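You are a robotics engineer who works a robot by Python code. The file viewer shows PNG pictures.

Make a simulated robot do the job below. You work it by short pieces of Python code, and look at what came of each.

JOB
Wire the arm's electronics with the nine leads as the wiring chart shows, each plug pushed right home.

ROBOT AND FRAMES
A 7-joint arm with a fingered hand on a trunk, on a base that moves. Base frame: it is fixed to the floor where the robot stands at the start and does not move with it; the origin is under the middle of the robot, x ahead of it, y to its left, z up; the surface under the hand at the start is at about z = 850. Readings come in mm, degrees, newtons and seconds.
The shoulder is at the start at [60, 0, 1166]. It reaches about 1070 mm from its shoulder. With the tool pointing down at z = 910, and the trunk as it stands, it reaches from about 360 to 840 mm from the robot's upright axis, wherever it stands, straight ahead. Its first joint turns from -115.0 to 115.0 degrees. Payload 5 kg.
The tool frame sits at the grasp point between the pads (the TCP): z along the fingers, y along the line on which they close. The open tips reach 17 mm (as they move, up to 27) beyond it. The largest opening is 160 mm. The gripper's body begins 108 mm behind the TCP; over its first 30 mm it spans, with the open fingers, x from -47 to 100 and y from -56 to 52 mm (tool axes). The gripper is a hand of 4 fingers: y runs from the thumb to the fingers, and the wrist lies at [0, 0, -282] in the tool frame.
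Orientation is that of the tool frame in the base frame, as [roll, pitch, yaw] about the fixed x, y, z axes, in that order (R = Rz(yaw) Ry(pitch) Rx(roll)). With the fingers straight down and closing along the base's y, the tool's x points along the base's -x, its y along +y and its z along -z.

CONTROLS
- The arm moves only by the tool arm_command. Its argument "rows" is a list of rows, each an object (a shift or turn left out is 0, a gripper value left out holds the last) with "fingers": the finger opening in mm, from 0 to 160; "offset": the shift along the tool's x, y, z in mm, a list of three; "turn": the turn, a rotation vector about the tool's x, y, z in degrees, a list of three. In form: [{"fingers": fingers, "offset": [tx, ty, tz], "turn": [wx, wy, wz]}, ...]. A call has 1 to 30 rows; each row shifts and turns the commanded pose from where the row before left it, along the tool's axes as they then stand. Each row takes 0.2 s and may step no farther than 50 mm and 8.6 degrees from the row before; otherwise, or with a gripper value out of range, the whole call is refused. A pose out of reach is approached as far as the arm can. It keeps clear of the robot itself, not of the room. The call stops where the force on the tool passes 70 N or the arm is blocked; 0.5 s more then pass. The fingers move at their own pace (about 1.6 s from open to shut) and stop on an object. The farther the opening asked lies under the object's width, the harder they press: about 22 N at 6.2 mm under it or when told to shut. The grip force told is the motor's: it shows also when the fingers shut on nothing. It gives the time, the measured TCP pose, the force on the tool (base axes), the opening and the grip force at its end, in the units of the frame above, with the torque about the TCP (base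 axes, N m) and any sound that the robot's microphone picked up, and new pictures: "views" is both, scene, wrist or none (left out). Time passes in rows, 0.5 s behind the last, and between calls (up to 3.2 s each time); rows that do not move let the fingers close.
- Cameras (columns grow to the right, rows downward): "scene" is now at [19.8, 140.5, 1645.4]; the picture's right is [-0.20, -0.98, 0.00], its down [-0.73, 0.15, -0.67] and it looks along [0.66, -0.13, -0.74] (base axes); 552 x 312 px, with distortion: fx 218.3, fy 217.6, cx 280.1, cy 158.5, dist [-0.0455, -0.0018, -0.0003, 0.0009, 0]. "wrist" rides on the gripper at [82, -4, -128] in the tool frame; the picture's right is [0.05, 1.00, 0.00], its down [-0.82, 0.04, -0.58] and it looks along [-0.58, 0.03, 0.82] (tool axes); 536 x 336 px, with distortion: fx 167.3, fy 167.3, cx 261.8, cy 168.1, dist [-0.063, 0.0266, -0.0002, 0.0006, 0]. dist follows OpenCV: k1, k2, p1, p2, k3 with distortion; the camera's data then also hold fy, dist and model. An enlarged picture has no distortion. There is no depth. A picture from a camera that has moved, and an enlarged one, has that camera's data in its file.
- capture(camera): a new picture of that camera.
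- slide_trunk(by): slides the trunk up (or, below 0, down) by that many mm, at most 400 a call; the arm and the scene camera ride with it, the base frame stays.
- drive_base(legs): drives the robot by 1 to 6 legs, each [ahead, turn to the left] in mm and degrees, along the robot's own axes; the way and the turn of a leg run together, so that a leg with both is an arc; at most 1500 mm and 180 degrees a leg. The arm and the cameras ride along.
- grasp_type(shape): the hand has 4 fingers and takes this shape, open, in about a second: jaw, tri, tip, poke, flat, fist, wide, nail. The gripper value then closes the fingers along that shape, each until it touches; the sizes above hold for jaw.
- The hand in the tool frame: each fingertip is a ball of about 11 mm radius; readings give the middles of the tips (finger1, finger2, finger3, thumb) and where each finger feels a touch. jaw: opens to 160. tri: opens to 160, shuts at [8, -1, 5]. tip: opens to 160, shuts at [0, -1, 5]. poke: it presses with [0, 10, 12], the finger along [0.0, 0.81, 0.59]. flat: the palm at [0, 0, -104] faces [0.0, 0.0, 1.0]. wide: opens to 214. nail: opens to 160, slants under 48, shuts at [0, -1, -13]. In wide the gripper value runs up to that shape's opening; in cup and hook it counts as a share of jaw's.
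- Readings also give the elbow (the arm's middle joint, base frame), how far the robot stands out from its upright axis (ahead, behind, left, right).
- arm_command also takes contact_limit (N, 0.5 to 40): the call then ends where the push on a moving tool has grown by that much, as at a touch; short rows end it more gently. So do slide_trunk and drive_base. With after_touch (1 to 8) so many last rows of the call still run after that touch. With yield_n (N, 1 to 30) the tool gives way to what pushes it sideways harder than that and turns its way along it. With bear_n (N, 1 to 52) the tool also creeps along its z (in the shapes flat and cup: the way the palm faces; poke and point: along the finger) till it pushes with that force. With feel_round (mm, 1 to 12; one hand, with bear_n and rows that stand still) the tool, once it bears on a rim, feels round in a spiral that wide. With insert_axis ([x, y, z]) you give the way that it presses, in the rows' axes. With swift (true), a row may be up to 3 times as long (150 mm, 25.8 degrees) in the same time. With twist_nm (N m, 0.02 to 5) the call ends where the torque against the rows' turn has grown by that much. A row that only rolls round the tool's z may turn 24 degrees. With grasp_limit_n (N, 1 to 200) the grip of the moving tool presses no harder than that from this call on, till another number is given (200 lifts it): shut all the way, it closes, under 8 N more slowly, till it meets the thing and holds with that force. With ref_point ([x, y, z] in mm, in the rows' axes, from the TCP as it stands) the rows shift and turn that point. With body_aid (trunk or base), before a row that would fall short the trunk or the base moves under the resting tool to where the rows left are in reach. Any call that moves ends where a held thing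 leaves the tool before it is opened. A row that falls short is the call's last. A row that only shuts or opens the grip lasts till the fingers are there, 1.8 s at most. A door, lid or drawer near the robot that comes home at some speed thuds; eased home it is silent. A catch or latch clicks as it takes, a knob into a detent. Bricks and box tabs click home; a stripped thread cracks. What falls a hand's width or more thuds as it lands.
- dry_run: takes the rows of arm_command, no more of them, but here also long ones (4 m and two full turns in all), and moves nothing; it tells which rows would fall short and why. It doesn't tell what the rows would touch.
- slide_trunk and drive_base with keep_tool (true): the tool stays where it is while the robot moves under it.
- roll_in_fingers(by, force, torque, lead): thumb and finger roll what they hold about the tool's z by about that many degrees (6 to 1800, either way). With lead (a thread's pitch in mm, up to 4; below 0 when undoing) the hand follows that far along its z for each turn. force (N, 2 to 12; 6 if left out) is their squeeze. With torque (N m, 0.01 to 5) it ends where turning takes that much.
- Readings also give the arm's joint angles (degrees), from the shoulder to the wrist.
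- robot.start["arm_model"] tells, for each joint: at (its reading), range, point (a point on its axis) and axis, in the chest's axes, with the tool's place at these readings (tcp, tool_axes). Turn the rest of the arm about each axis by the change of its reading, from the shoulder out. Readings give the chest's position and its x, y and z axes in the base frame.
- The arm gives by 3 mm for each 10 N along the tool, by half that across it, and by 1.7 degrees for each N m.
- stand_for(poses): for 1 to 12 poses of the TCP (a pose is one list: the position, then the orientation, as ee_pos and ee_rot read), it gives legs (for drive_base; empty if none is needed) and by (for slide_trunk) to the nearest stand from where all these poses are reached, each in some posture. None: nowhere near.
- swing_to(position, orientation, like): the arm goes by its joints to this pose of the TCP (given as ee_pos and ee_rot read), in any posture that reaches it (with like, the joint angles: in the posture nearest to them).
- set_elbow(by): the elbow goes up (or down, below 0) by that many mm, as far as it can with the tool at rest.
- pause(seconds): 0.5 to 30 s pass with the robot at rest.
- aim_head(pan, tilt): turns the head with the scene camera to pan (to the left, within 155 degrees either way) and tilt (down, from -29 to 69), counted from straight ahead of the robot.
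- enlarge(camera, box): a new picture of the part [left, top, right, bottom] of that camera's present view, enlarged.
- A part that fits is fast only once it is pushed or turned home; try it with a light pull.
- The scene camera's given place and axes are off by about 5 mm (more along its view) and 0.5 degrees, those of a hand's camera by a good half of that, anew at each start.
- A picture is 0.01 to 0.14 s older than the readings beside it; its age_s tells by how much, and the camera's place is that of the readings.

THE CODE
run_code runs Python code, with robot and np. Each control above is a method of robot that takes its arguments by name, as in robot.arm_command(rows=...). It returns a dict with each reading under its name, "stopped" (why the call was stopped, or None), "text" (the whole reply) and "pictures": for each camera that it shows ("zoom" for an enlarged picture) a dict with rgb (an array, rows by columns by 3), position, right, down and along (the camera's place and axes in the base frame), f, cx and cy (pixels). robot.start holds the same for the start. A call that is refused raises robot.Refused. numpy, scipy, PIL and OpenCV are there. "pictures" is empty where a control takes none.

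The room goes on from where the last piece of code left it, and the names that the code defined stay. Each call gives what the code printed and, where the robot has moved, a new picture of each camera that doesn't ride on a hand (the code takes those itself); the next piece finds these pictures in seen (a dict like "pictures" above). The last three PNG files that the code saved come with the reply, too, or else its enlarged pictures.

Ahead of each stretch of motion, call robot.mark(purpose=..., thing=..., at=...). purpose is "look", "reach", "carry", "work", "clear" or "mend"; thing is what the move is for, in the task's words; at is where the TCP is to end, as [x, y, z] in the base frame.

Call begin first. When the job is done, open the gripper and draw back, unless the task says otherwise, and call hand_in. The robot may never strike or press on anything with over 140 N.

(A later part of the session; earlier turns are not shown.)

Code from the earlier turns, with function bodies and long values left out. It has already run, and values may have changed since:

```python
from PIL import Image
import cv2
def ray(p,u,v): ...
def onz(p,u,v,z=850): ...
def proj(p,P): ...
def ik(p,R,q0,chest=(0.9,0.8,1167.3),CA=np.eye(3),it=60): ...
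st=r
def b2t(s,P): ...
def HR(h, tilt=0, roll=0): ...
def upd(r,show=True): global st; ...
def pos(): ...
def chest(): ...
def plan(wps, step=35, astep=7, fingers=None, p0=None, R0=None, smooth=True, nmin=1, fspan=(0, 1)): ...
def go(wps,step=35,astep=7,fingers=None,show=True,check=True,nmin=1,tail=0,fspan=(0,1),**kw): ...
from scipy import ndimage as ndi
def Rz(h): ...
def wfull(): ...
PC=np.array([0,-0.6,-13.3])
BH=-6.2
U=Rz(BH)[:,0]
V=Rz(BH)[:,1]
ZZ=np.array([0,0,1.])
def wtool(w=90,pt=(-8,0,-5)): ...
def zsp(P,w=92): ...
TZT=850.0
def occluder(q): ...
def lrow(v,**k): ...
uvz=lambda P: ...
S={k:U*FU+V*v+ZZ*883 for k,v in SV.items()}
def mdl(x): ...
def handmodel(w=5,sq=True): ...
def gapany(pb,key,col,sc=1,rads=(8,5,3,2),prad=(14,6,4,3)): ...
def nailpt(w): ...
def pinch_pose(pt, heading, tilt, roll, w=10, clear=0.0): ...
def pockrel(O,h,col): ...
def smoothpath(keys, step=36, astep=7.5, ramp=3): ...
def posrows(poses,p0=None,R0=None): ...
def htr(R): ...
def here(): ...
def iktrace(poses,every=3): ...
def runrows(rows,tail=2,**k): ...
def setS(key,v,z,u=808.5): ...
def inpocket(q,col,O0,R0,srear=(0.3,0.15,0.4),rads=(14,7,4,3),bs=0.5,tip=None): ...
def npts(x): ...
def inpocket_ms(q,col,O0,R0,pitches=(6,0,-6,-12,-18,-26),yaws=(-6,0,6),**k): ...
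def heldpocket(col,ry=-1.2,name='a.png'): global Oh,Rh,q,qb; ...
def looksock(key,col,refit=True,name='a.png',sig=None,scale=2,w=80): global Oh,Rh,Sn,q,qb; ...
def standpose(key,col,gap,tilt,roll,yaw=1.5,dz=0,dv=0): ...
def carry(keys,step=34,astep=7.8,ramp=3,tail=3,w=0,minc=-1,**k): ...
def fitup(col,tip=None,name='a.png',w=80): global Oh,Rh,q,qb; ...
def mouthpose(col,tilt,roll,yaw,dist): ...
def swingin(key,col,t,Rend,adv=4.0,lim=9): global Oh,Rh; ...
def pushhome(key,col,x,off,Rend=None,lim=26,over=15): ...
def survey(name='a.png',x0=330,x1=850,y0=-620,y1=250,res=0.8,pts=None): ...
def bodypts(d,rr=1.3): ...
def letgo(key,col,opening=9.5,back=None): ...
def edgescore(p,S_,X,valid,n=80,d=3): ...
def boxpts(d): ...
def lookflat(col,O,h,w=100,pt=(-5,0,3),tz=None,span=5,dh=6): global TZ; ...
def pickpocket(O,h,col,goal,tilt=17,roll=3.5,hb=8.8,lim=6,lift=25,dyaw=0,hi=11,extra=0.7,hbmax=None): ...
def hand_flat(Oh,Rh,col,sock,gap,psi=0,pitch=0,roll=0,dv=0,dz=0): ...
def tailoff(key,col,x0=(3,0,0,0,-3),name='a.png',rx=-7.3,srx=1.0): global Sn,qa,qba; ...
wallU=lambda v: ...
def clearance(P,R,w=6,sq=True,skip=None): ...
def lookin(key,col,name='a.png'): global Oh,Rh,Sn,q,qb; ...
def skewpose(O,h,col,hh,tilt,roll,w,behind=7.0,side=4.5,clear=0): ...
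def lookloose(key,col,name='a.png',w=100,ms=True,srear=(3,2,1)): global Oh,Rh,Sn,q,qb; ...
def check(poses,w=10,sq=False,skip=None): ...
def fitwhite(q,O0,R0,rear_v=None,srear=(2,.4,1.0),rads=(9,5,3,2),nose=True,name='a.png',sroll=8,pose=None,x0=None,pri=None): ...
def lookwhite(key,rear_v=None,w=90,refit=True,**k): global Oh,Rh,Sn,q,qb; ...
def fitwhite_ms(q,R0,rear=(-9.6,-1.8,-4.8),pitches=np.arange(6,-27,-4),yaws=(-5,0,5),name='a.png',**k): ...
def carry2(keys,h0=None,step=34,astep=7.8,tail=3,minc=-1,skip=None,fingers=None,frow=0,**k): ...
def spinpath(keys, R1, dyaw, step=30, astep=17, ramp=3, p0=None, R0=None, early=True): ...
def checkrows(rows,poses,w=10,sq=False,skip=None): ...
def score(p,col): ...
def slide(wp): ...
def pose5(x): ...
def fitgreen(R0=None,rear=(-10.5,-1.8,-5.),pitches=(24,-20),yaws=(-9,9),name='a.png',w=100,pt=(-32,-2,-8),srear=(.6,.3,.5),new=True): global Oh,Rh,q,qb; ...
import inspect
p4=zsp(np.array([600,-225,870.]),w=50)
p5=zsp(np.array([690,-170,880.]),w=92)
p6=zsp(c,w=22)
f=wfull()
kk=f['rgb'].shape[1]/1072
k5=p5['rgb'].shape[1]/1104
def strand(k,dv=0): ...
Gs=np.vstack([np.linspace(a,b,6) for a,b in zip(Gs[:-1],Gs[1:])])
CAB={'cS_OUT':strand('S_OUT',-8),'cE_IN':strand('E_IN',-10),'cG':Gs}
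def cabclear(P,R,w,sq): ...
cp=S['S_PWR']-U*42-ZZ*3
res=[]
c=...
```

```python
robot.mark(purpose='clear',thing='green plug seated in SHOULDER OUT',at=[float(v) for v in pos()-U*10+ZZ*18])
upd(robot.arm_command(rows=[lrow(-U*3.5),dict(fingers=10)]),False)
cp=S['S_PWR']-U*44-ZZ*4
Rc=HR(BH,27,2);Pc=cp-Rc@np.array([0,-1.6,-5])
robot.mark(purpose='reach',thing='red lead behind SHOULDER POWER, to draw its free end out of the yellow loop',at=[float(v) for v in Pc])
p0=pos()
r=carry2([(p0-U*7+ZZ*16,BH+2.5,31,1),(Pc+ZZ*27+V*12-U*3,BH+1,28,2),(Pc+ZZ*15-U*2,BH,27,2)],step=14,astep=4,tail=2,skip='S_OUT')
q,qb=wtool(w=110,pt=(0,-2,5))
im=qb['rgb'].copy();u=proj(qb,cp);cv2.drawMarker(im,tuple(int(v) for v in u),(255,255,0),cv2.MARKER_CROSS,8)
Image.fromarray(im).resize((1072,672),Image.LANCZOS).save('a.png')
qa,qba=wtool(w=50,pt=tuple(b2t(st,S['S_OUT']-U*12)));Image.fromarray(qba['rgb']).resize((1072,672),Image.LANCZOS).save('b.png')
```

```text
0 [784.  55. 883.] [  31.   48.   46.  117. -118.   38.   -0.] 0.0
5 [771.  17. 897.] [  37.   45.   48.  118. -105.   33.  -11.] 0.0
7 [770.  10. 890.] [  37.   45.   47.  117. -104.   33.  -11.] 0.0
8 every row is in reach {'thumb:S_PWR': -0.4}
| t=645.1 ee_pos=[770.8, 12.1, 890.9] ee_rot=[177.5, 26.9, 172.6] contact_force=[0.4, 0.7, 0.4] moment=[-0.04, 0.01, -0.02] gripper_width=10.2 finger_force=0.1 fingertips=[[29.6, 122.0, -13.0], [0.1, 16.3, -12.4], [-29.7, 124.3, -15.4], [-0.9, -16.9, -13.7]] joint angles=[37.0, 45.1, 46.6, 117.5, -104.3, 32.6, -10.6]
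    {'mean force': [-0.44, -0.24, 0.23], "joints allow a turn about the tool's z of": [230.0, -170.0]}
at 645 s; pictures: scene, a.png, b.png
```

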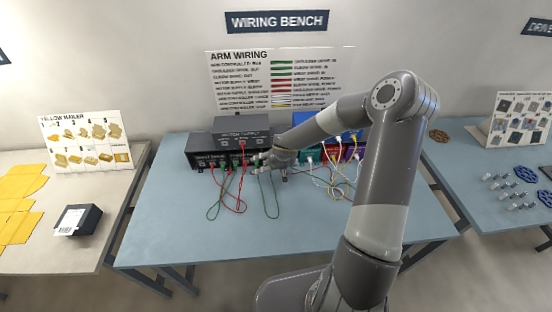

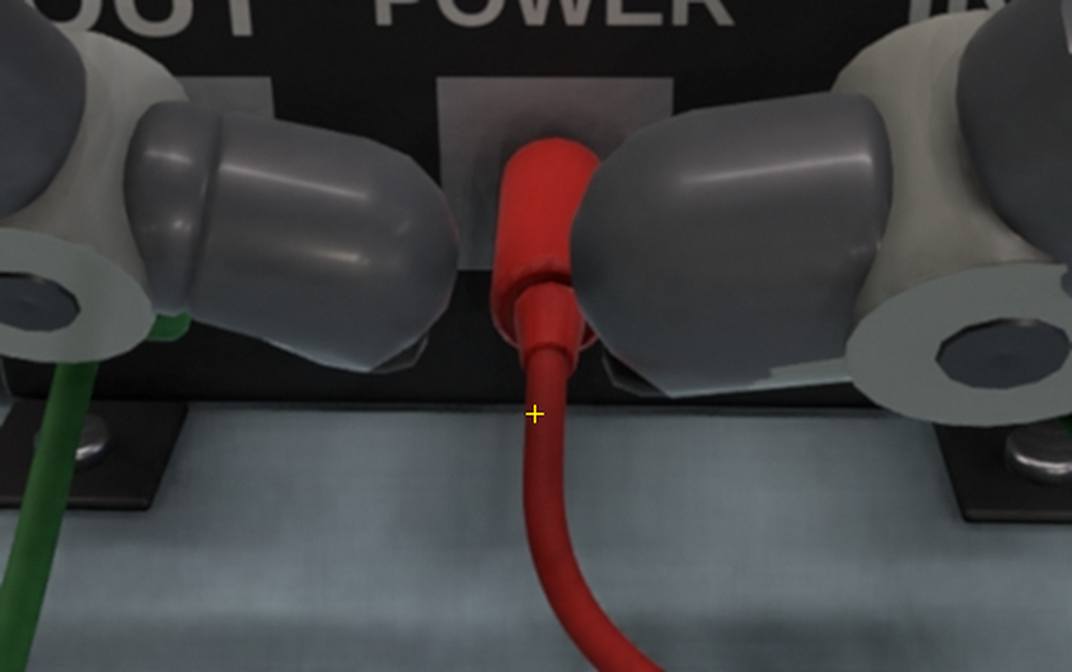

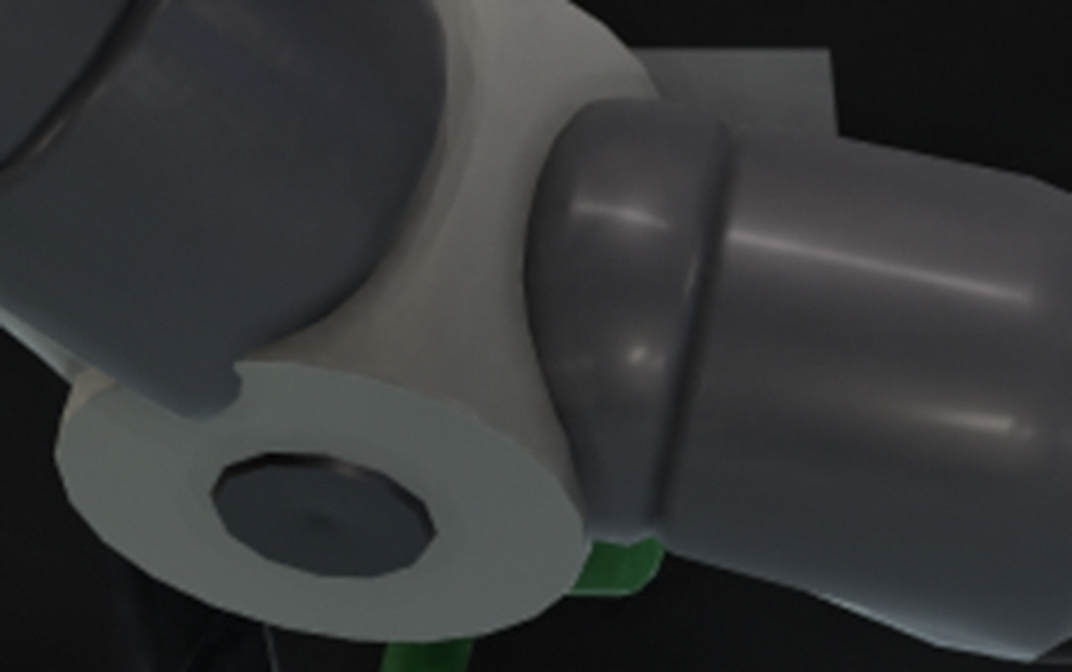

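```python
cp=S['S_PWR']-U*44.5-ZZ*4.8-V*0.7
Pc=cp-Rc@np.array([0,-1.6,-5])
print(clearance(Pc,Rc,10,False,skip='S_PWR'),cabclear(Pc,Rc,10,False))
rows,_=plan([(Pc,Rc)],step=4.5)
rows[1]['fingers']=6.5
r=upd(robot.arm_command(rows=rows,contact_limit=3))
r=upd(robot.arm_command(rows=[dict(fingers=0)],grasp_limit_n=2.5))
q,qb=wtool(w=110,pt=(0,-2,5))
Image.fromarray(qb['rgb']).resize((1072,672),Image.LANCZOS).save('a.png')
f=wfull();Image.fromarray(f['rgb']).resize((1072,672),Image.LANCZOS).save('b.png')
```

```text
{'fin:S_OUT': 3.0, 'thumb:S_IN': -0.7} {'fin:cS_OUT': -0.1, 'thumb:cG': -1.2}
| t=646.6 ee_pos=[771.3, 8.6, 874.2] ee_rot=[177.7, 27.0, 172.6] contact_force=[0.2, -0.7, 1.4] moment=[-0.07, 0.0, 0.02] gripper_width=6.8 finger_force=0.1 fingertips=[[30.4, 125.1, -15.4], [-0.1, 13.8, -12.3], [-29.7, 124.3, -15.4], [-0.1, -15.7, -14.0]] joint angles=[36.0, 46.9, 45.0, 117.2, -108.1, 32.7, -7.6]
    {"joints allow a turn about the tool's z of": [230.0, -250.0]}
| t=647.5 ee_pos=[771.2, 8.8, 873.8] ee_rot=[177.6, 27.0, 172.6] contact_force=[-1.0, 0.1, 0.9] moment=[-0.05, -0.04, -0.01] gripper_width=0.2 finger_force=2.1 fingertips=[[30.4, 125.1, -15.4], [-0.5, 9.7, -9.7], [-29.7, 124.3, -15.4], [0.2, -11.7, -12.7]] joint angles=[36.1, 47.0, 45.1, 117.2, -108.2, 32.6, -7.5]
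    {'mean force': [-0.35, -0.05, 1.26], "joints allow a turn about the tool's z of": [230.0, -250.0]}
at 648 s; pictures: scene, a.png, b.png
```

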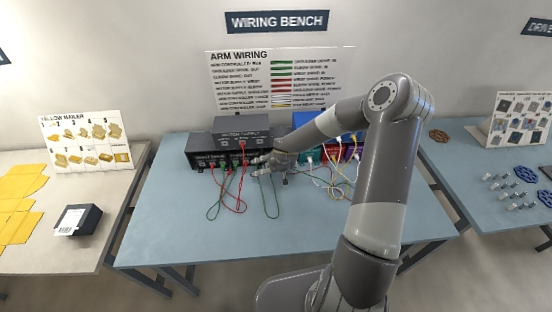

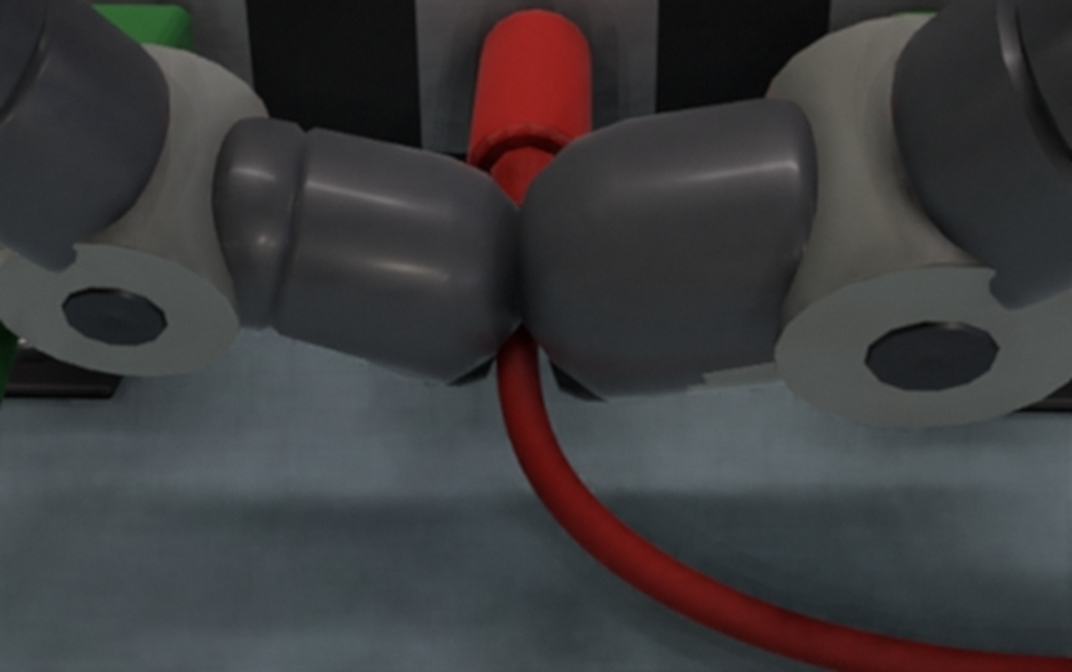

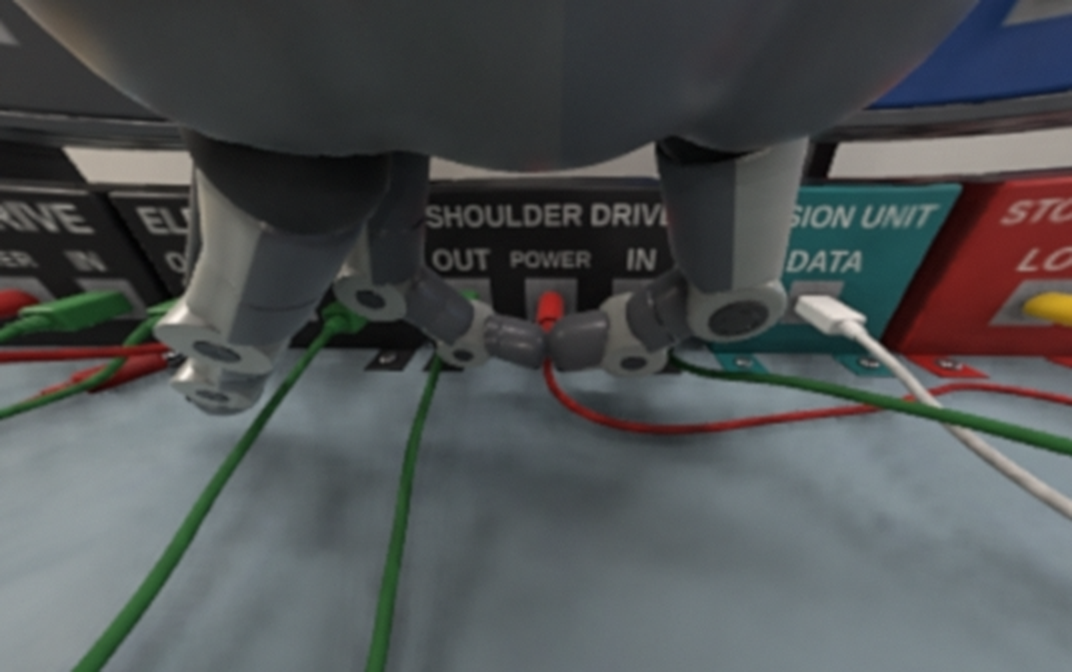

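```python
robot.mark(purpose='work',thing='red lead: draw its free end out from under the other leads',at=[510.,170.,875.])
p0=pos()
r=go([(p0-U*15+ZZ*1,None),(p0-U*60+V*3-ZZ*2,HR(BH+5,15,3))],step=5,astep=3,check=False,contact_limit=3)
q,qb=wtool(w=110,pt=(0,-2,5))
Image.fromarray(qb['rgb']).resize((1072,672),Image.LANCZOS).save('a.png')
f=wfull();Image.fromarray(f['rgb']).resize((1072,672),Image.LANCZOS).save('b.png')
```

```text
| t=648.6 ee_pos=[770.2, 8.2, 875.1] ee_rot=[177.3, 26.9, 172.6] contact_force=[0.6, 0.1, 1.5] moment=[0.15, -0.06, 0.03] gripper_width=0.2 finger_force=2.4 fingertips=[[30.3, 113.3, -6.6], [-0.5, 9.7, -9.7], [-30.1, 114.9, -6.7], [0.2, -11.7, -12.7]] joint angles=[36.4, 46.7, 45.2, 117.5, -108.2, 32.2, -7.2]
    {'stopped': "stopped in row 3: the force on the tool changed by as much as was asked; the commanded pose now lies on the row's line, as far along as the tool got", 'touch': [None, None, [-26.0, 114.7, 0.6], None], "joints allow a turn about the tool's z of": [230.0, -250.0], 'stopped in row 3': "the force on the tool changed by as much as was asked; the commanded pose now lies on the row's line, as far along as the tool got"}
at 649 s; pictures: scene, a.png, b.png
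```

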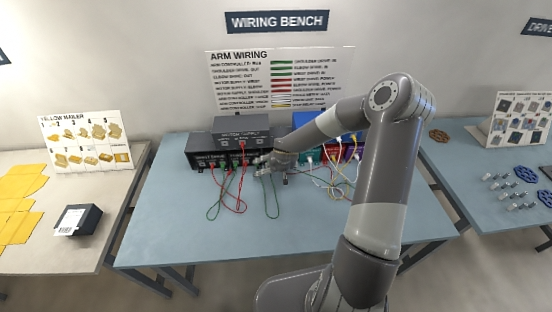

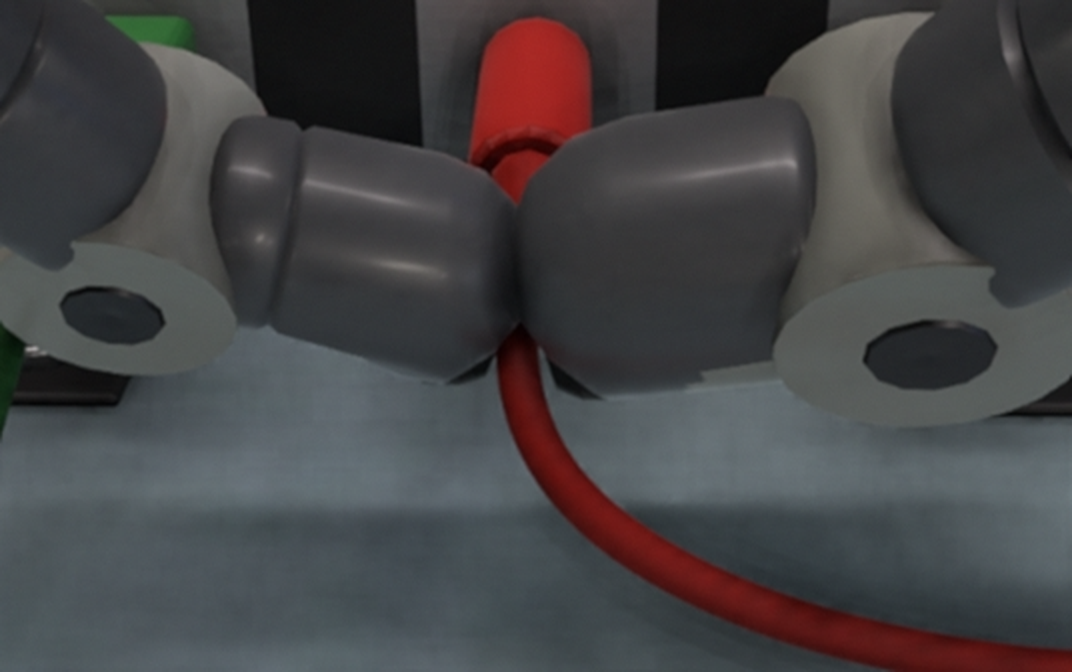

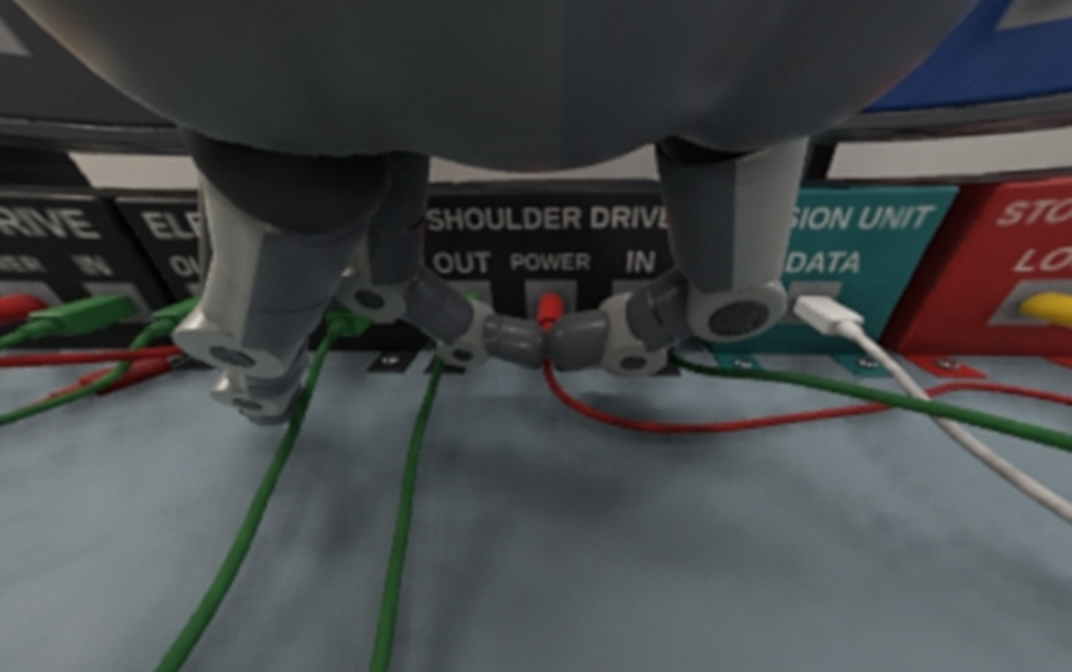

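```python
p0=pos()
r=go([(p0-U*4+ZZ*3,HR(BH,27,3.5)),(p0-U*20+ZZ*4,HR(BH+1,25,4)),(p0-U*60+V*3+ZZ*0,HR(BH+5,15,4))],step=5,astep=3,check=False,contact_limit=4)
q,qb=wtool(w=110,pt=(0,-2,5))
Image.fromarray(qb['rgb']).resize((1072,672),Image.LANCZOS).save('a.png')
f=wfull();Image.fromarray(f['rgb']).resize((1072,672),Image.LANCZOS).save('b.png')
```

```text
| t=649.7 ee_pos=[768.7, 9.5, 876.1] ee_rot=[176.8, 26.7, 172.2] contact_force=[3.2, 0.0, -0.1] moment=[0.01, 0.01, -0.01] gripper_width=0.2 finger_force=2.3 fingertips=[[30.3, 113.3, -6.6], [-0.5, 9.7, -9.7], [-29.4, 114.5, -5.7], [0.2, -11.7, -12.7]] joint angles=[36.8, 46.6, 45.4, 117.6, -107.3, 31.6, -7.5]
    {'stopped': "stopped in row 3: the force on the tool changed by as much as was asked; the commanded pose now lies on the row's line, as far along as the tool got", "joints allow a turn about the tool's z of": [230.0, -250.0], 'stopped in row 3': "the force on the tool changed by as much as was asked; the commanded pose now lies on the row's line, as far along as the tool got"}
at 650 s; pictures: scene, a.png, b.png
```

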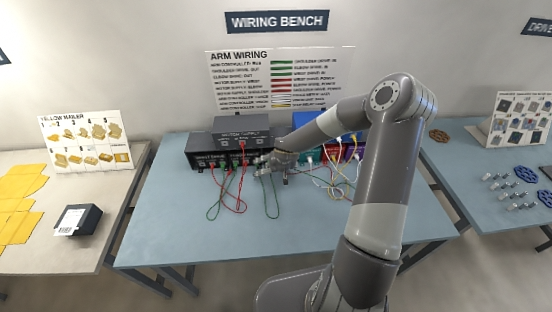

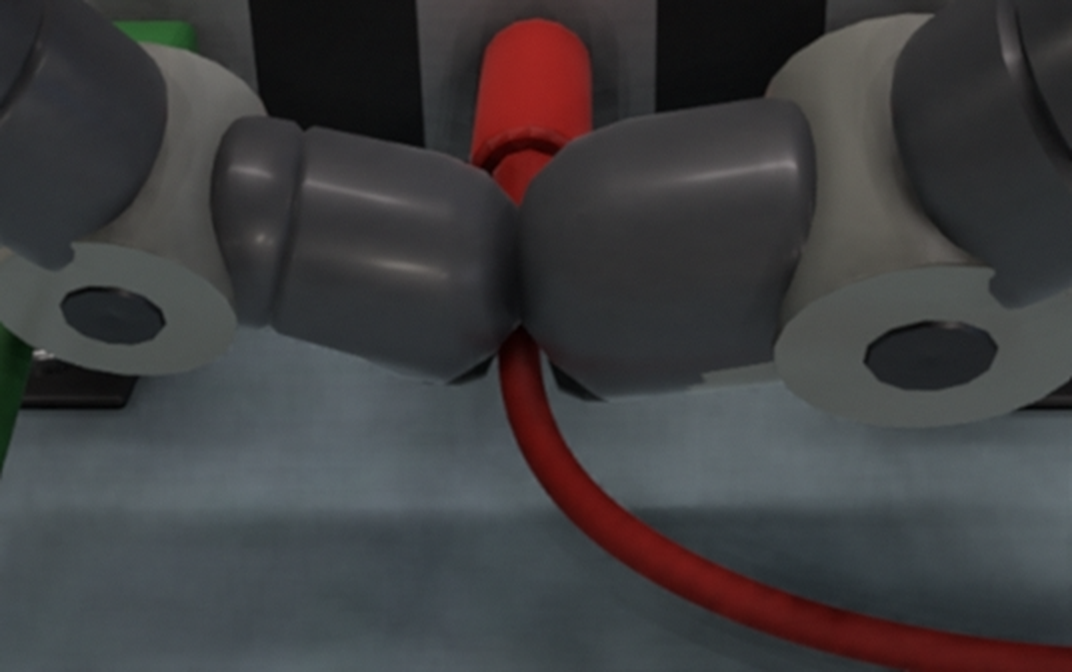

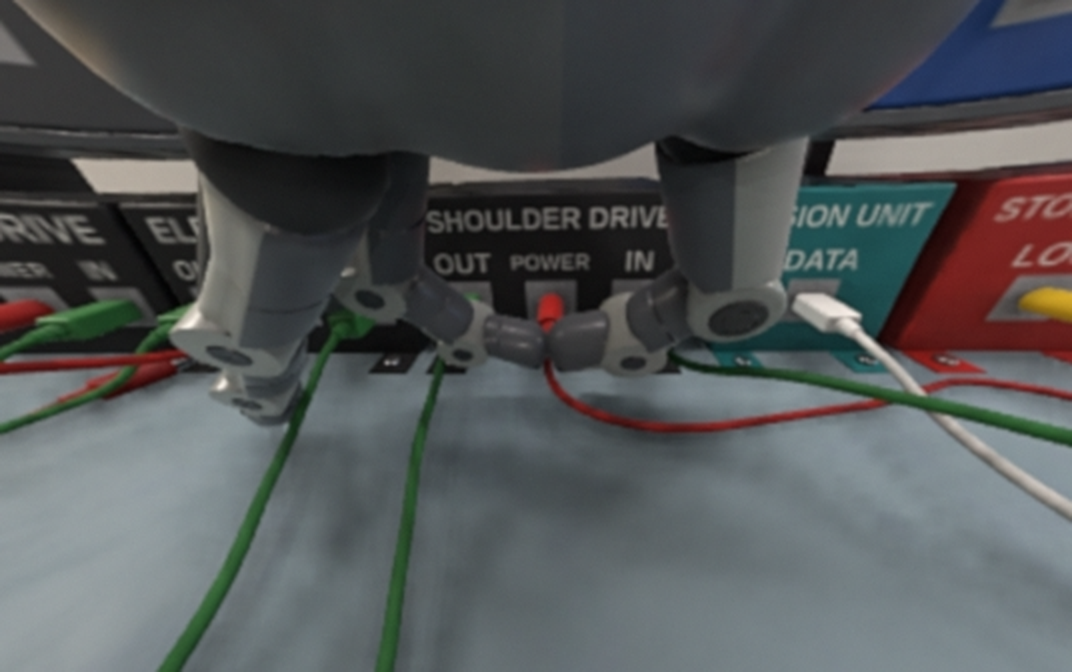

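```python
r=upd(robot.arm_command(rows=[dict(fingers=0),dict()],grasp_limit_n=1))
p0=pos()
r=go([(p0-U*4+ZZ*1.5,HR(BH,27,3.5)),(p0-U*20+ZZ*2,HR(BH+1,25,4)),(p0-U*60+V*3-ZZ*2,HR(BH+5,15,4))],step=5,astep=3,check=False,contact_limit=3)
q,qb=wtool(w=110,pt=(0,-2,5))
Image.fromarray(qb['rgb']).resize((1072,672),Image.LANCZOS).save('a.png')
f=wfull();Image.fromarray(f['rgb']).resize((1072,672),Image.LANCZOS).save('b.png')
```

```text
| t=650.6 ee_pos=[768.7, 9.4, 876.0] ee_rot=[176.8, 26.7, 172.1] contact_force=[4.0, -0.6, 0.3] moment=[0.0, 0.01, -0.01] gripper_width=0.2 finger_force=0.9 fingertips=[[30.3, 117.0, -9.2], [-0.5, 9.7, -9.7], [-29.2, 116.8, -7.9], [0.2, -11.7, -12.7]] joint angles=[36.7, 46.6, 45.4, 117.6, -107.2, 31.6, -7.6]
    {'mean force': [3.43, -0.33, 0.2], "joints allow a turn about the tool's z of": [230.0, -250.0]}
| t=654.0 ee_pos=[708.0, 18.1, 875.5] ee_rot=[175.4, 14.7, 178.0] contact_force=[1.3, 1.1, 0.7] moment=[0.01, -0.02, -0.01] gripper_width=0.2 finger_force=1.3 fingertips=[[30.0, 120.2, -10.7], [0.1, 6.8, -11.5], [-30.1, 120.5, -10.9], [-0.1, -10.9, -12.5]] joint angles=[43.4, 46.9, 51.9, 118.8, -80.4, 36.0, -40.7]
    {"joints allow a turn about the tool's z of": [340.0, -130.0]}
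at 654 s; pictures: scene, a.png, b.png
```

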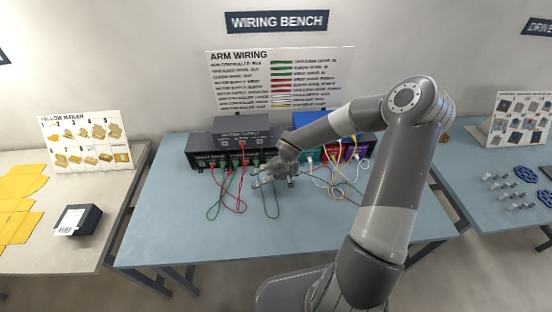

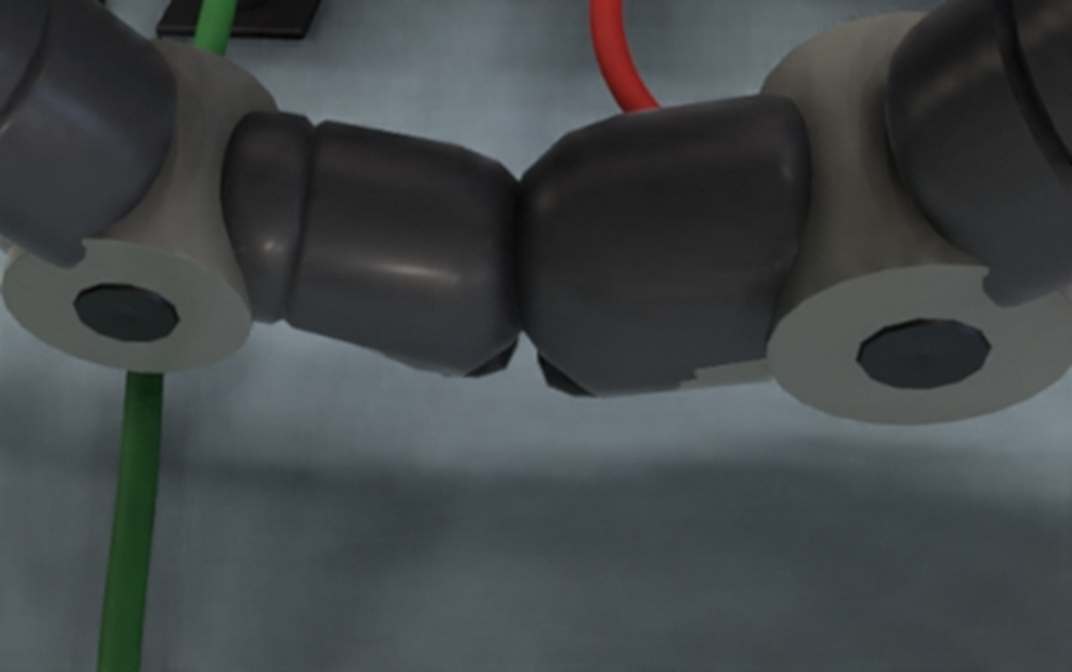

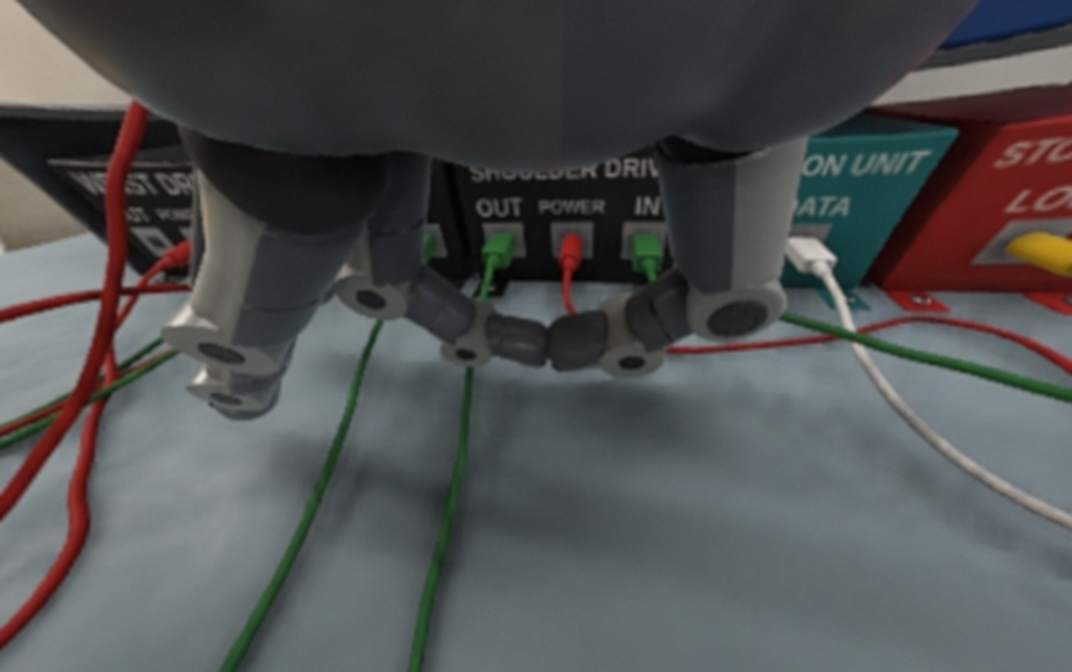

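```python
ims=[]
for k,c_ in (('S_OUT','green'),('S_PWR','red'),('S_IN','green')):
    qa,qba=wtool(w=56,pt=tuple(b2t(st,S[k]-U*12)))
    try: ims.append(gapany(qba,k,c_,prad=(25,8,4,3),rads=(14,8,5,3)))
    except Exception as e: print(k,e);ims.append(qba['rgb'])
Image.fromarray(np.vstack([np.hstack(ims[:2]),np.hstack([ims[2],ims[2]*0])])).save('a.png')
p2=zsp(np.array([620,-130,860.]),w=130);Image.fromarray(p2['rgb']).resize((1104,624),Image.LANCZOS).save('b.png')
```

```text
S_OUT plate [808.3 138.2 884.1] 54 gap 0.6 yaw -0.5 pitch -0.6 dv -0.0 0.28 103
S_PWR plate [807.8  90.4 884. ] 61 gap 1.9 yaw 1.4 pitch -0.5 dv -0.0 0.28 109
S_IN plate [806.1  42.9 884.7] 59 gap 1.3 yaw 0.5 pitch -1.3 dv 0.2 0.29 106
at 654 s; pictures: a.png, b.png
```

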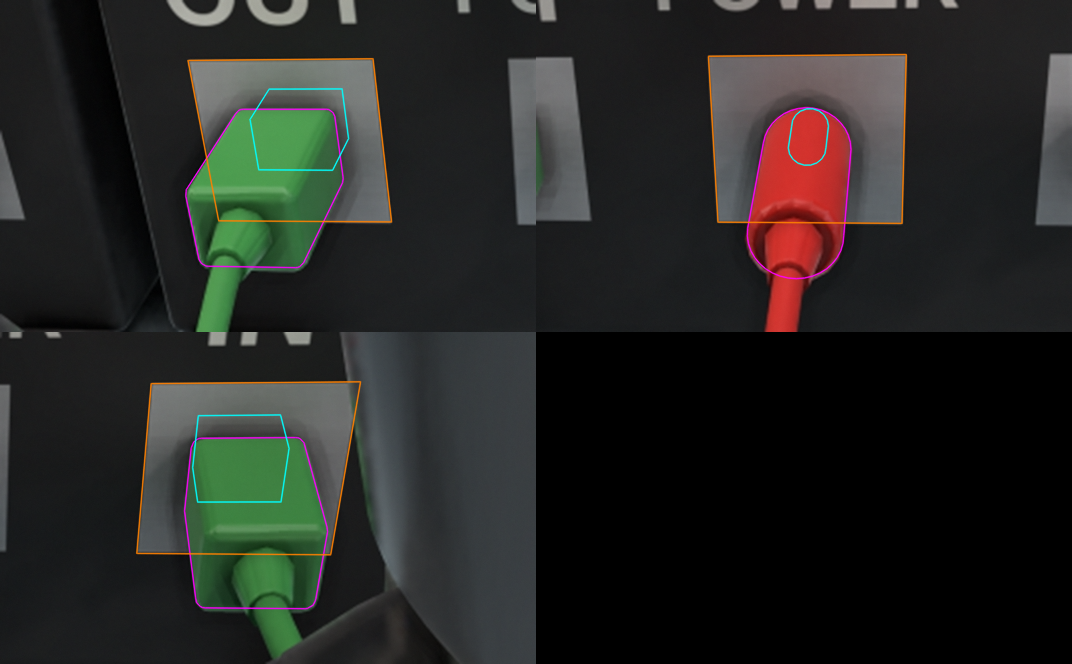

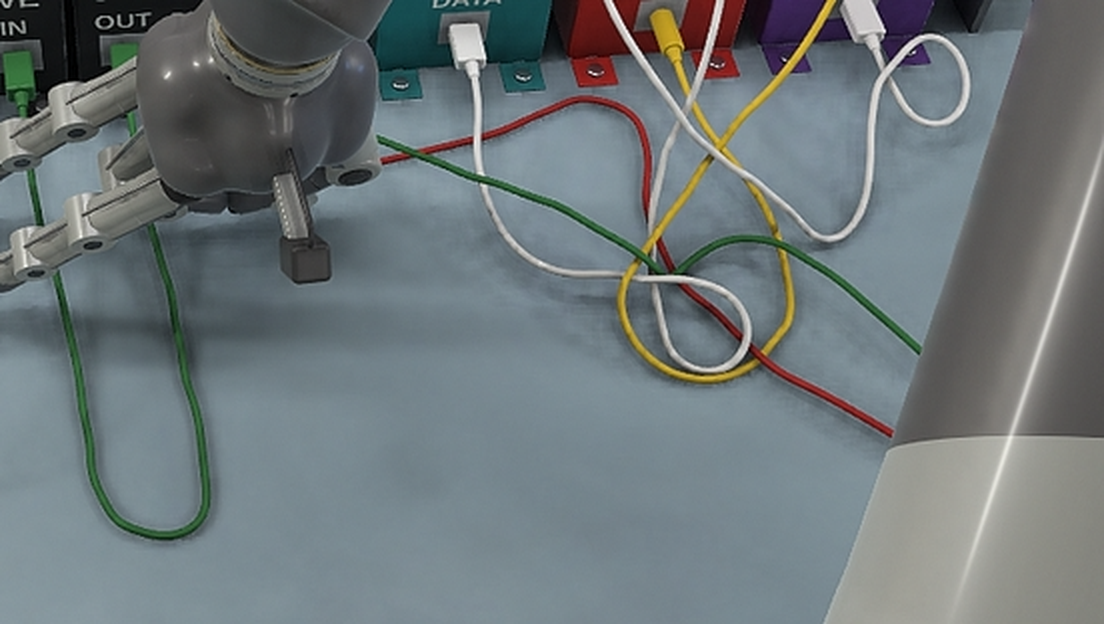

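```python
cp=S['S_PWR']-U*52-ZZ*13-V*2.0
Rc=HR(BH,31,4.5);pk=np.array([0,-1.6,-4.6]);Pc=cp-Rc@pk
robot.mark(purpose='mend',thing='red lead behind SHOULDER POWER: take it again, deeper, after it slipped',at=[float(v) for v in Pc])
Ph=Pc+ZZ*17
print(clearance(Pc+Rc[:,2]*5,Rc,3,'now',skip='S_PWR'),cabclear(Pc+Rc[:,2]*5,Rc,3,'now'))
r=carry2([(Ph-U*18+ZZ*3,BH+1,27,4.5),(Ph,BH,31,4.5)],step=14,astep=4,tail=2,skip='S_PWR',fingers=7,frow=0)
q,qb=wtool(w=110,pt=(0,-2,10))
im=qb['rgb'].copy()
for P_ in (cp,): cv2.drawMarker(im,tuple(int(v) for v in proj(qb,P_)),(255,255,0),cv2.MARKER_CROSS,8)
Image.fromarray(im).resize((1072,672),Image.LANCZOS).save('a.png');qbh=qb
```

```text
{'F+:tab': 5.3, 'F-:E_IN': -3.0} {'fin:cS_OUT': -1.6, 'thumb:cG': -1.8, 'F+:cE_IN': -1.2}
0 [712.  17. 876.] [ 43.  47.  52. 119. -81.  35. -39.] 0.0
5 [755.  10. 885.] [  37.   43.   44.  122. -114.   27.    3.] 0.0
7 [764.   9. 884.] [  38.   45.   45.  122. -121.   29.    8.] 0.0
8 every row is in reach {}
| t=656.0 ee_pos=[764.0, 9.3, 882.6] ee_rot=[174.9, 30.7, 171.2] contact_force=[-0.2, -1.1, -0.1] moment=[0.02, 0.0, -0.05] gripper_width=5.9 finger_force=0.1 fingertips=[[30.8, 123.9, -15.4], [-0.5, 13.7, -12.5], [-30.2, 124.6, -15.0], [1.0, -16.4, -12.4]] joint angles=[38.1, 45.0, 45.3, 121.7, -121.3, 30.0, 7.3]
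    {'mean force': [0.52, 0.15, -0.02], "joints allow a turn about the tool's z of": [230.0, -250.0]}
at 656 s; pictures: scene, a.png
```

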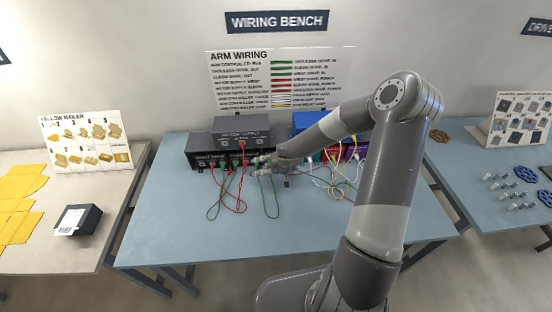

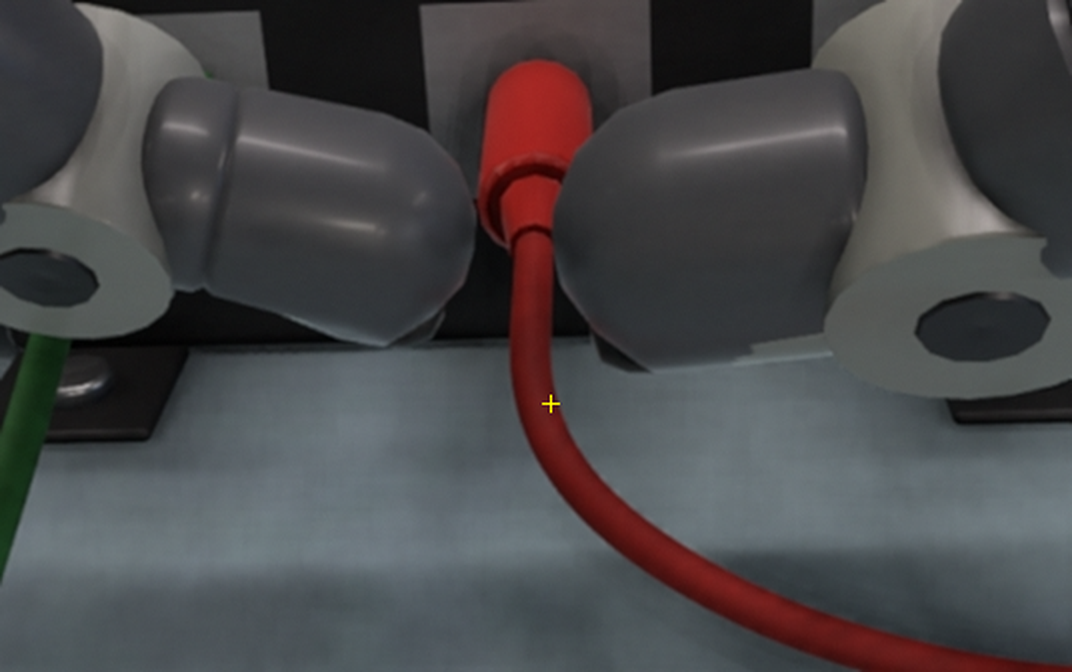

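```python
I=qb['rgb'].astype(float);red=I[...,0]-np.maximum(I[...,1],I[...,2])
pts=[]
for v in range(124,300,8):
    row=red[v];m=row>row.max()*0.45;xs=np.where(m)[0];xs=xs[(xs>235)&(xs<420)]
    if len(xs)<3: continue
    a,b=xs[0],xs[-1];th=np.median(row[a+2:b-1])*0.5
    # subpixel edges
    seg=row[a-4:b+5];X=np.arange(a-4,b+5);Xf=np.linspace(X[0],X[-1],len(X)*20);sf=np.interp(Xf,X,seg);k=np.where(sf>min(th,0.5*seg[5:8].mean()))[0]
    pts.append((v,(Xf[k[0]]+Xf[k[-1]])/2,Xf[k[-1]]-Xf[k[0]]))
pts=np.array(pts);sl=np.gradient(pts[:,1],pts[:,0]);wd=pts[:,2]/np.sqrt(1+sl**2)
rel_end=S['S_PWR']-U*36.5;d0=(rel_end-qb['position'])@qb['along'];print('d0',d0,qb['f'],'dia',wd[:2]*d0/qb['f'],proj(qb,rel_end))
for (v,u,_),w_ in zip(pts,wd):
    o,d=ray(qb,u,v);d=d/(d@qb['along']);print(v,round(u,1),round(w_,1),uvz(o+d*d0*wd[:2].mean()/w_-S['S_PWR']))
```

```text
d0 166.46272344528296 796.4 dia [4.41 4.09] [264.54 107.02]
124.0 265.7 21.1 [-43.3  -0.5  -0.7]
132.0 266.2 19.6 [-32.8   0.1  -7.7]
140.0 265.9 19.5 [-32.9   0.3  -9.5]
148.0 265.4 19.9 [-36.4   0.3  -9.7]
156.0 264.9 20.1 [-39.    0.3 -10.3]
164.0 264.6 20.4 [-41.9   0.3 -10.6]
172.0 264.6 19.8 [-37.9   0.6 -14.7]
180.0 265.0 20.0 [-40.5   0.5 -15.2]
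188.0 266.0 19.6 [-37.9   0.5 -18.7]
196.0 267.4 19.6 [-38.5   0.3 -20.3]
204.0 269.9 20.2 [-43.4  -0.5 -19.3]
212.0 272.7 19.5 [-39.1  -0.7 -24. ]
220.0 276.7 19.9 [-43.1  -1.7 -23.6]
228.0 281.5 19.9 [-43.1  -2.6 -25.6]
236.0 287.4 19.6 [-41.8  -3.8 -28.5]
244.0 294.4 20.0 [-45.   -5.3 -28.4]
252.0 302.5 20.2 [-47.1  -7.  -29. ]
260.0 311.6 20.4 [-49.6  -8.9 -29.3]
268.0 322.1 20.6 [-51.3 -11.  -30.2]
276.0 334.0 21.0 [-54.7 -13.3 -29.7]
284.0 347.3 20.9 [-54.6 -15.9 -31.8]
292.0 362.8 21.7 [-59.5 -18.7 -30.1]
at 656 s; pictures: none, as the robot has not moved
```

```python
k2=p2['rgb'].shape[1]/1104;OFF=np.array([-3,-4,0.])
for u,v in [(690,290),(730,325),(760,355),(780,372),(830,400),(885,432)]: print('R',(onz(p2,u*k2,v*k2,853)+OFF).round(0))
for u,v in [(760,238),(830,272),(880,315),(918,348)]: print('G',(onz(p2,u*k2,v*k2,854)+OFF).round(0))
for u,v in [(622,310),(650,362),(700,379),(760,358),(790,315)]: print('Y',(onz(p2,u*k2,v*k2,854)+OFF).round(0))
p3=zsp(np.array([450,-300,850.]),w=200);k3=p3['rgb'].shape[1]/1104;Image.fromarray(p3['rgb']).resize((1104,624),Image.LANCZOS).save('a.png')
q0=np.array(st['joint angles'],float)
for P_,h,t in [((525,-262,860),45,4),((450,-280,865),40,2),((420,-290,865),40,0),((400,-300,865),40,0),((400,-300,865),40,-8)]:
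    q_,e=ik(np.array(P_,float),HR(h,t,5),q0,**chest());q0=q_;print(P_,h,t,q_.round(),round(e,1))
print([ (j['range']) for j in robot.start['arm_model']['joints']] if 'joints' in robot.start['arm_model'] else robot.start['arm_model'])
```

```text
R [ 619. -213.  853.]
R [ 594. -225.  853.]
R [ 574. -234.  853.]
R [ 563. -239.  853.]
R [ 543. -257.  853.]
R [ 521. -276.  853.]
G [ 642. -262.  854.]
G [ 614. -289.  854.]
G [ 584. -303.  854.]
G [ 562. -313.  854.]
Y [ 613. -174.  854.]
Y [ 581. -177.  854.]
Y [ 566. -198.  854.]
Y [ 572. -232.  854.]
Y [ 593. -258.  854.]
(525, -262, 860) 45 4 [  84.   49.   53.  119.  -64.   52. -147.] 0.0
(450, -280, 865) 40 2 [  93.   43.   53.  127.  -63.   48. -146.] 0.0
(420, -290, 865) 40 0 [  95.   41.   52.  129.  -65.   48. -147.] 0.0
(400, -300, 865) 40 0 [  98.   41.   52.  130.  -65.   48. -150.] 0.0
(400, -300, 865) 40 -8 [  89.   39.   47.  130.  -70.   51. -142.] 0.0
{'at': [2.32, 2.23, 43.66, 97.36, -31.15, 97.22, -78.0], 'range': [[-112.0, 112.0], [-18.0, 155.0], [-147.0, 147.0], [2.0, 147.0], [-164.0, 164.0], [-164.0, 164.0], [-172.0, 172.0]], 'point': [[60.0, -0.1, -99.9], [60.0, -0.2, 0.1], [64.5, -0.4, 116.0], [104.7, 25.3, 385.5], [203.0, 111.0, 405.0], [400.5, 286.2, 363.3], [400.6, 286.2, 293.3]], 'axis': [[0.0, 0.0001, -1.0], [0.0405, 0.9992, 0.0001], [0.0389, -0.0017, 0.9992], [-0.66, 0.7508, 0.027], [0.7391, 0.6553, -0.1559], [-0.1798, 0.847, -0.5002], [0.0001, -0.0001, -1.0]], 'slides': [False, False, False, False, False, False, False], 'tcp': [400.6, 286.2, 81.6], 'tool_axes': [[-1.0, 0.0002, -0.0001], [0.0002, 1.0, -0.0001], [0.0001, -0.0001, -1.0]]}
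at 656 s; pictures: a.png
```

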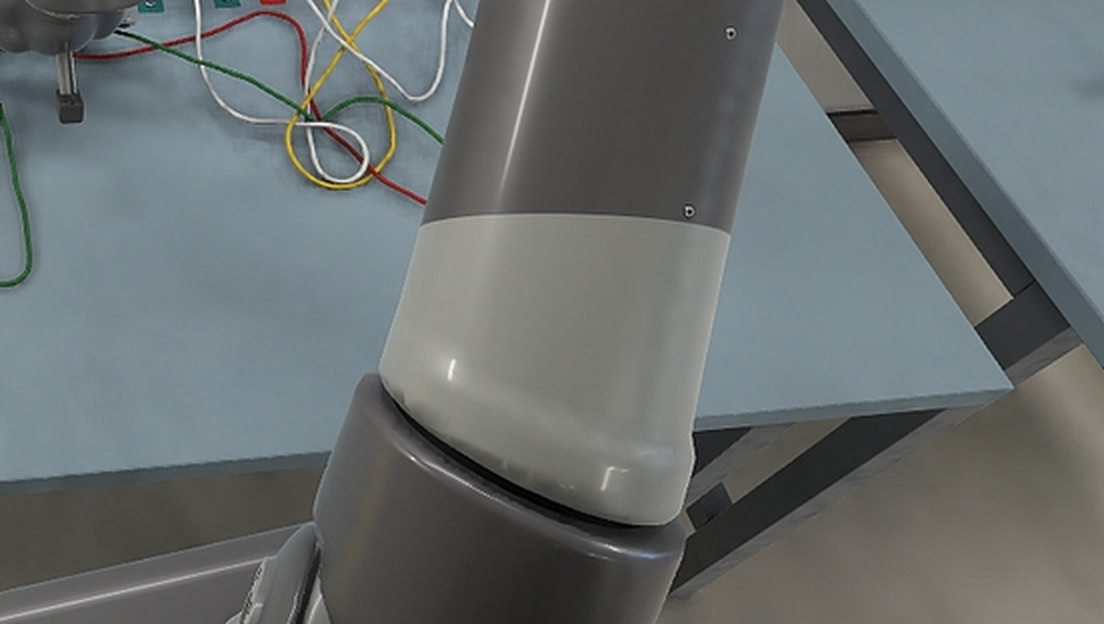

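```python
pt=np.array([535,-264.]);hd=41
G_,RG_=pinch_pose(pt,hd,4,5.5,w=11,clear=14)
robot.mark(purpose='reach',thing='free end of the red lead, to pull its strand straight',at=[float(v) for v in G_-ZZ*14])
p0=pos()
r=carry2([(p0-U*30+ZZ*18,BH+1,27,4.5),((665,-15,930),5,14,5),((560,-125,935),25,6,5.5),((530,-245,915),38,4,5.5),(G_,hd,4,5.5)],step=36,astep=7.5,tail=2,skip='S_PWR',fingers=11,frow=2)
def lookcable(col,pt,hd,w=120,z=852.,name='a.png',half=22,span=14):
    # centre line of a cable of that colour on the bench near pt
    q,qb=wtool(w=w,pt=(0,-2,10));Sg=score(qb,col);valid=occluder(q);a=Rz(hd);res=[]
    for s in np.arange(-half-20,half+20.1,2.):
        t=np.arange(-span,span+.01,.2);P=np.r_[pt,z]+a[:,0]*s+np.outer(t,a[:,1]);uv=proj(qb,P)
        g=ndi.map_coordinates(Sg,[uv[:,1],uv[:,0]],order=1,cval=-9);ok=valid(q,uv,0)
        m=(g>(g.max()+np.median(g))/2)
        if g.max()-np.median(g)>0.25 and 2.5<m.sum()*.2<6.5 and ok[m].all(): res.append((s,t[m].mean()))
    res=np.array(res);k=np.abs(res[:,0])<=half+20;c=np.polyfit(res[k,0],res[k,1],2 if np.ptp(res[k,0])>30 else 1,w=1/(1+(res[k,0]/20)**2))
    lat=np.polyval(c,0);dh=np.degrees(np.arctan(np.polyval(np.polyder(c),0)))
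    im=qb['rgb'].copy()
    for s,t in res: cv2.circle(im,tuple(int(v) for v in proj(qb,np.r_[pt,z]+a[:,0]*s+a[:,1]*t)),1,(255,255,0),-1)
    Image.fromarray(im).resize((1072,672),Image.LANCZOS).save(name);print('cable lat %.1f dh %.1f n %d range'%(lat,dh,len(res)),res[0,0],res[-1,0])
    return pt+a[:2,1]*lat,hd+dh
f=wfull();Image.fromarray(f['rgb']).resize((1072,672),Image.LANCZOS).save('b.png')
pt2,hd2=lookcable('red',pt,hd);print(pt2,hd2)
```

```text
0 [757.  11. 887.] [  38.   44.   45.  122. -118.   29.    5.] 0.0
5 [640. -43. 930.] [ 64.  38.  62. 126. -60.  38. -76.] 0.0
10 [ 547. -178.  926.] [  86.   43.   67.  125.  -61.   55. -124.] 0.0
15 [ 534. -262.  864.] [  86.   52.   58.  118.  -69.   57. -142.] 0.0
16 every row is in reach {}
| t=659.8 ee_pos=[533.6, -260.8, 866.4] ee_rot=[174.5, 3.5, -139.6] contact_force=[0.6, -0.2, 0.5] moment=[0.03, -0.05, 0.01] gripper_width=10.2 finger_force=0.0 fingertips=[[30.8, 123.9, -15.4], [0.2, 16.0, -12.2], [-30.2, 124.6, -15.0], [-0.2, -18.2, -14.0]] joint angles=[86.8, 53.4, 59.6, 118.0, -71.3, 58.6, -140.2]
    {'mean force': [0.04, -0.06, -0.49], "joints allow a turn about the tool's z of": [360.0, -30.0]}
cable lat 3.6 dh 0.2 n 38 range -32.0 42.0
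[ 532.63 -261.27] 41.230188780106516
at 660 s; pictures: scene, b.png, a.png
```

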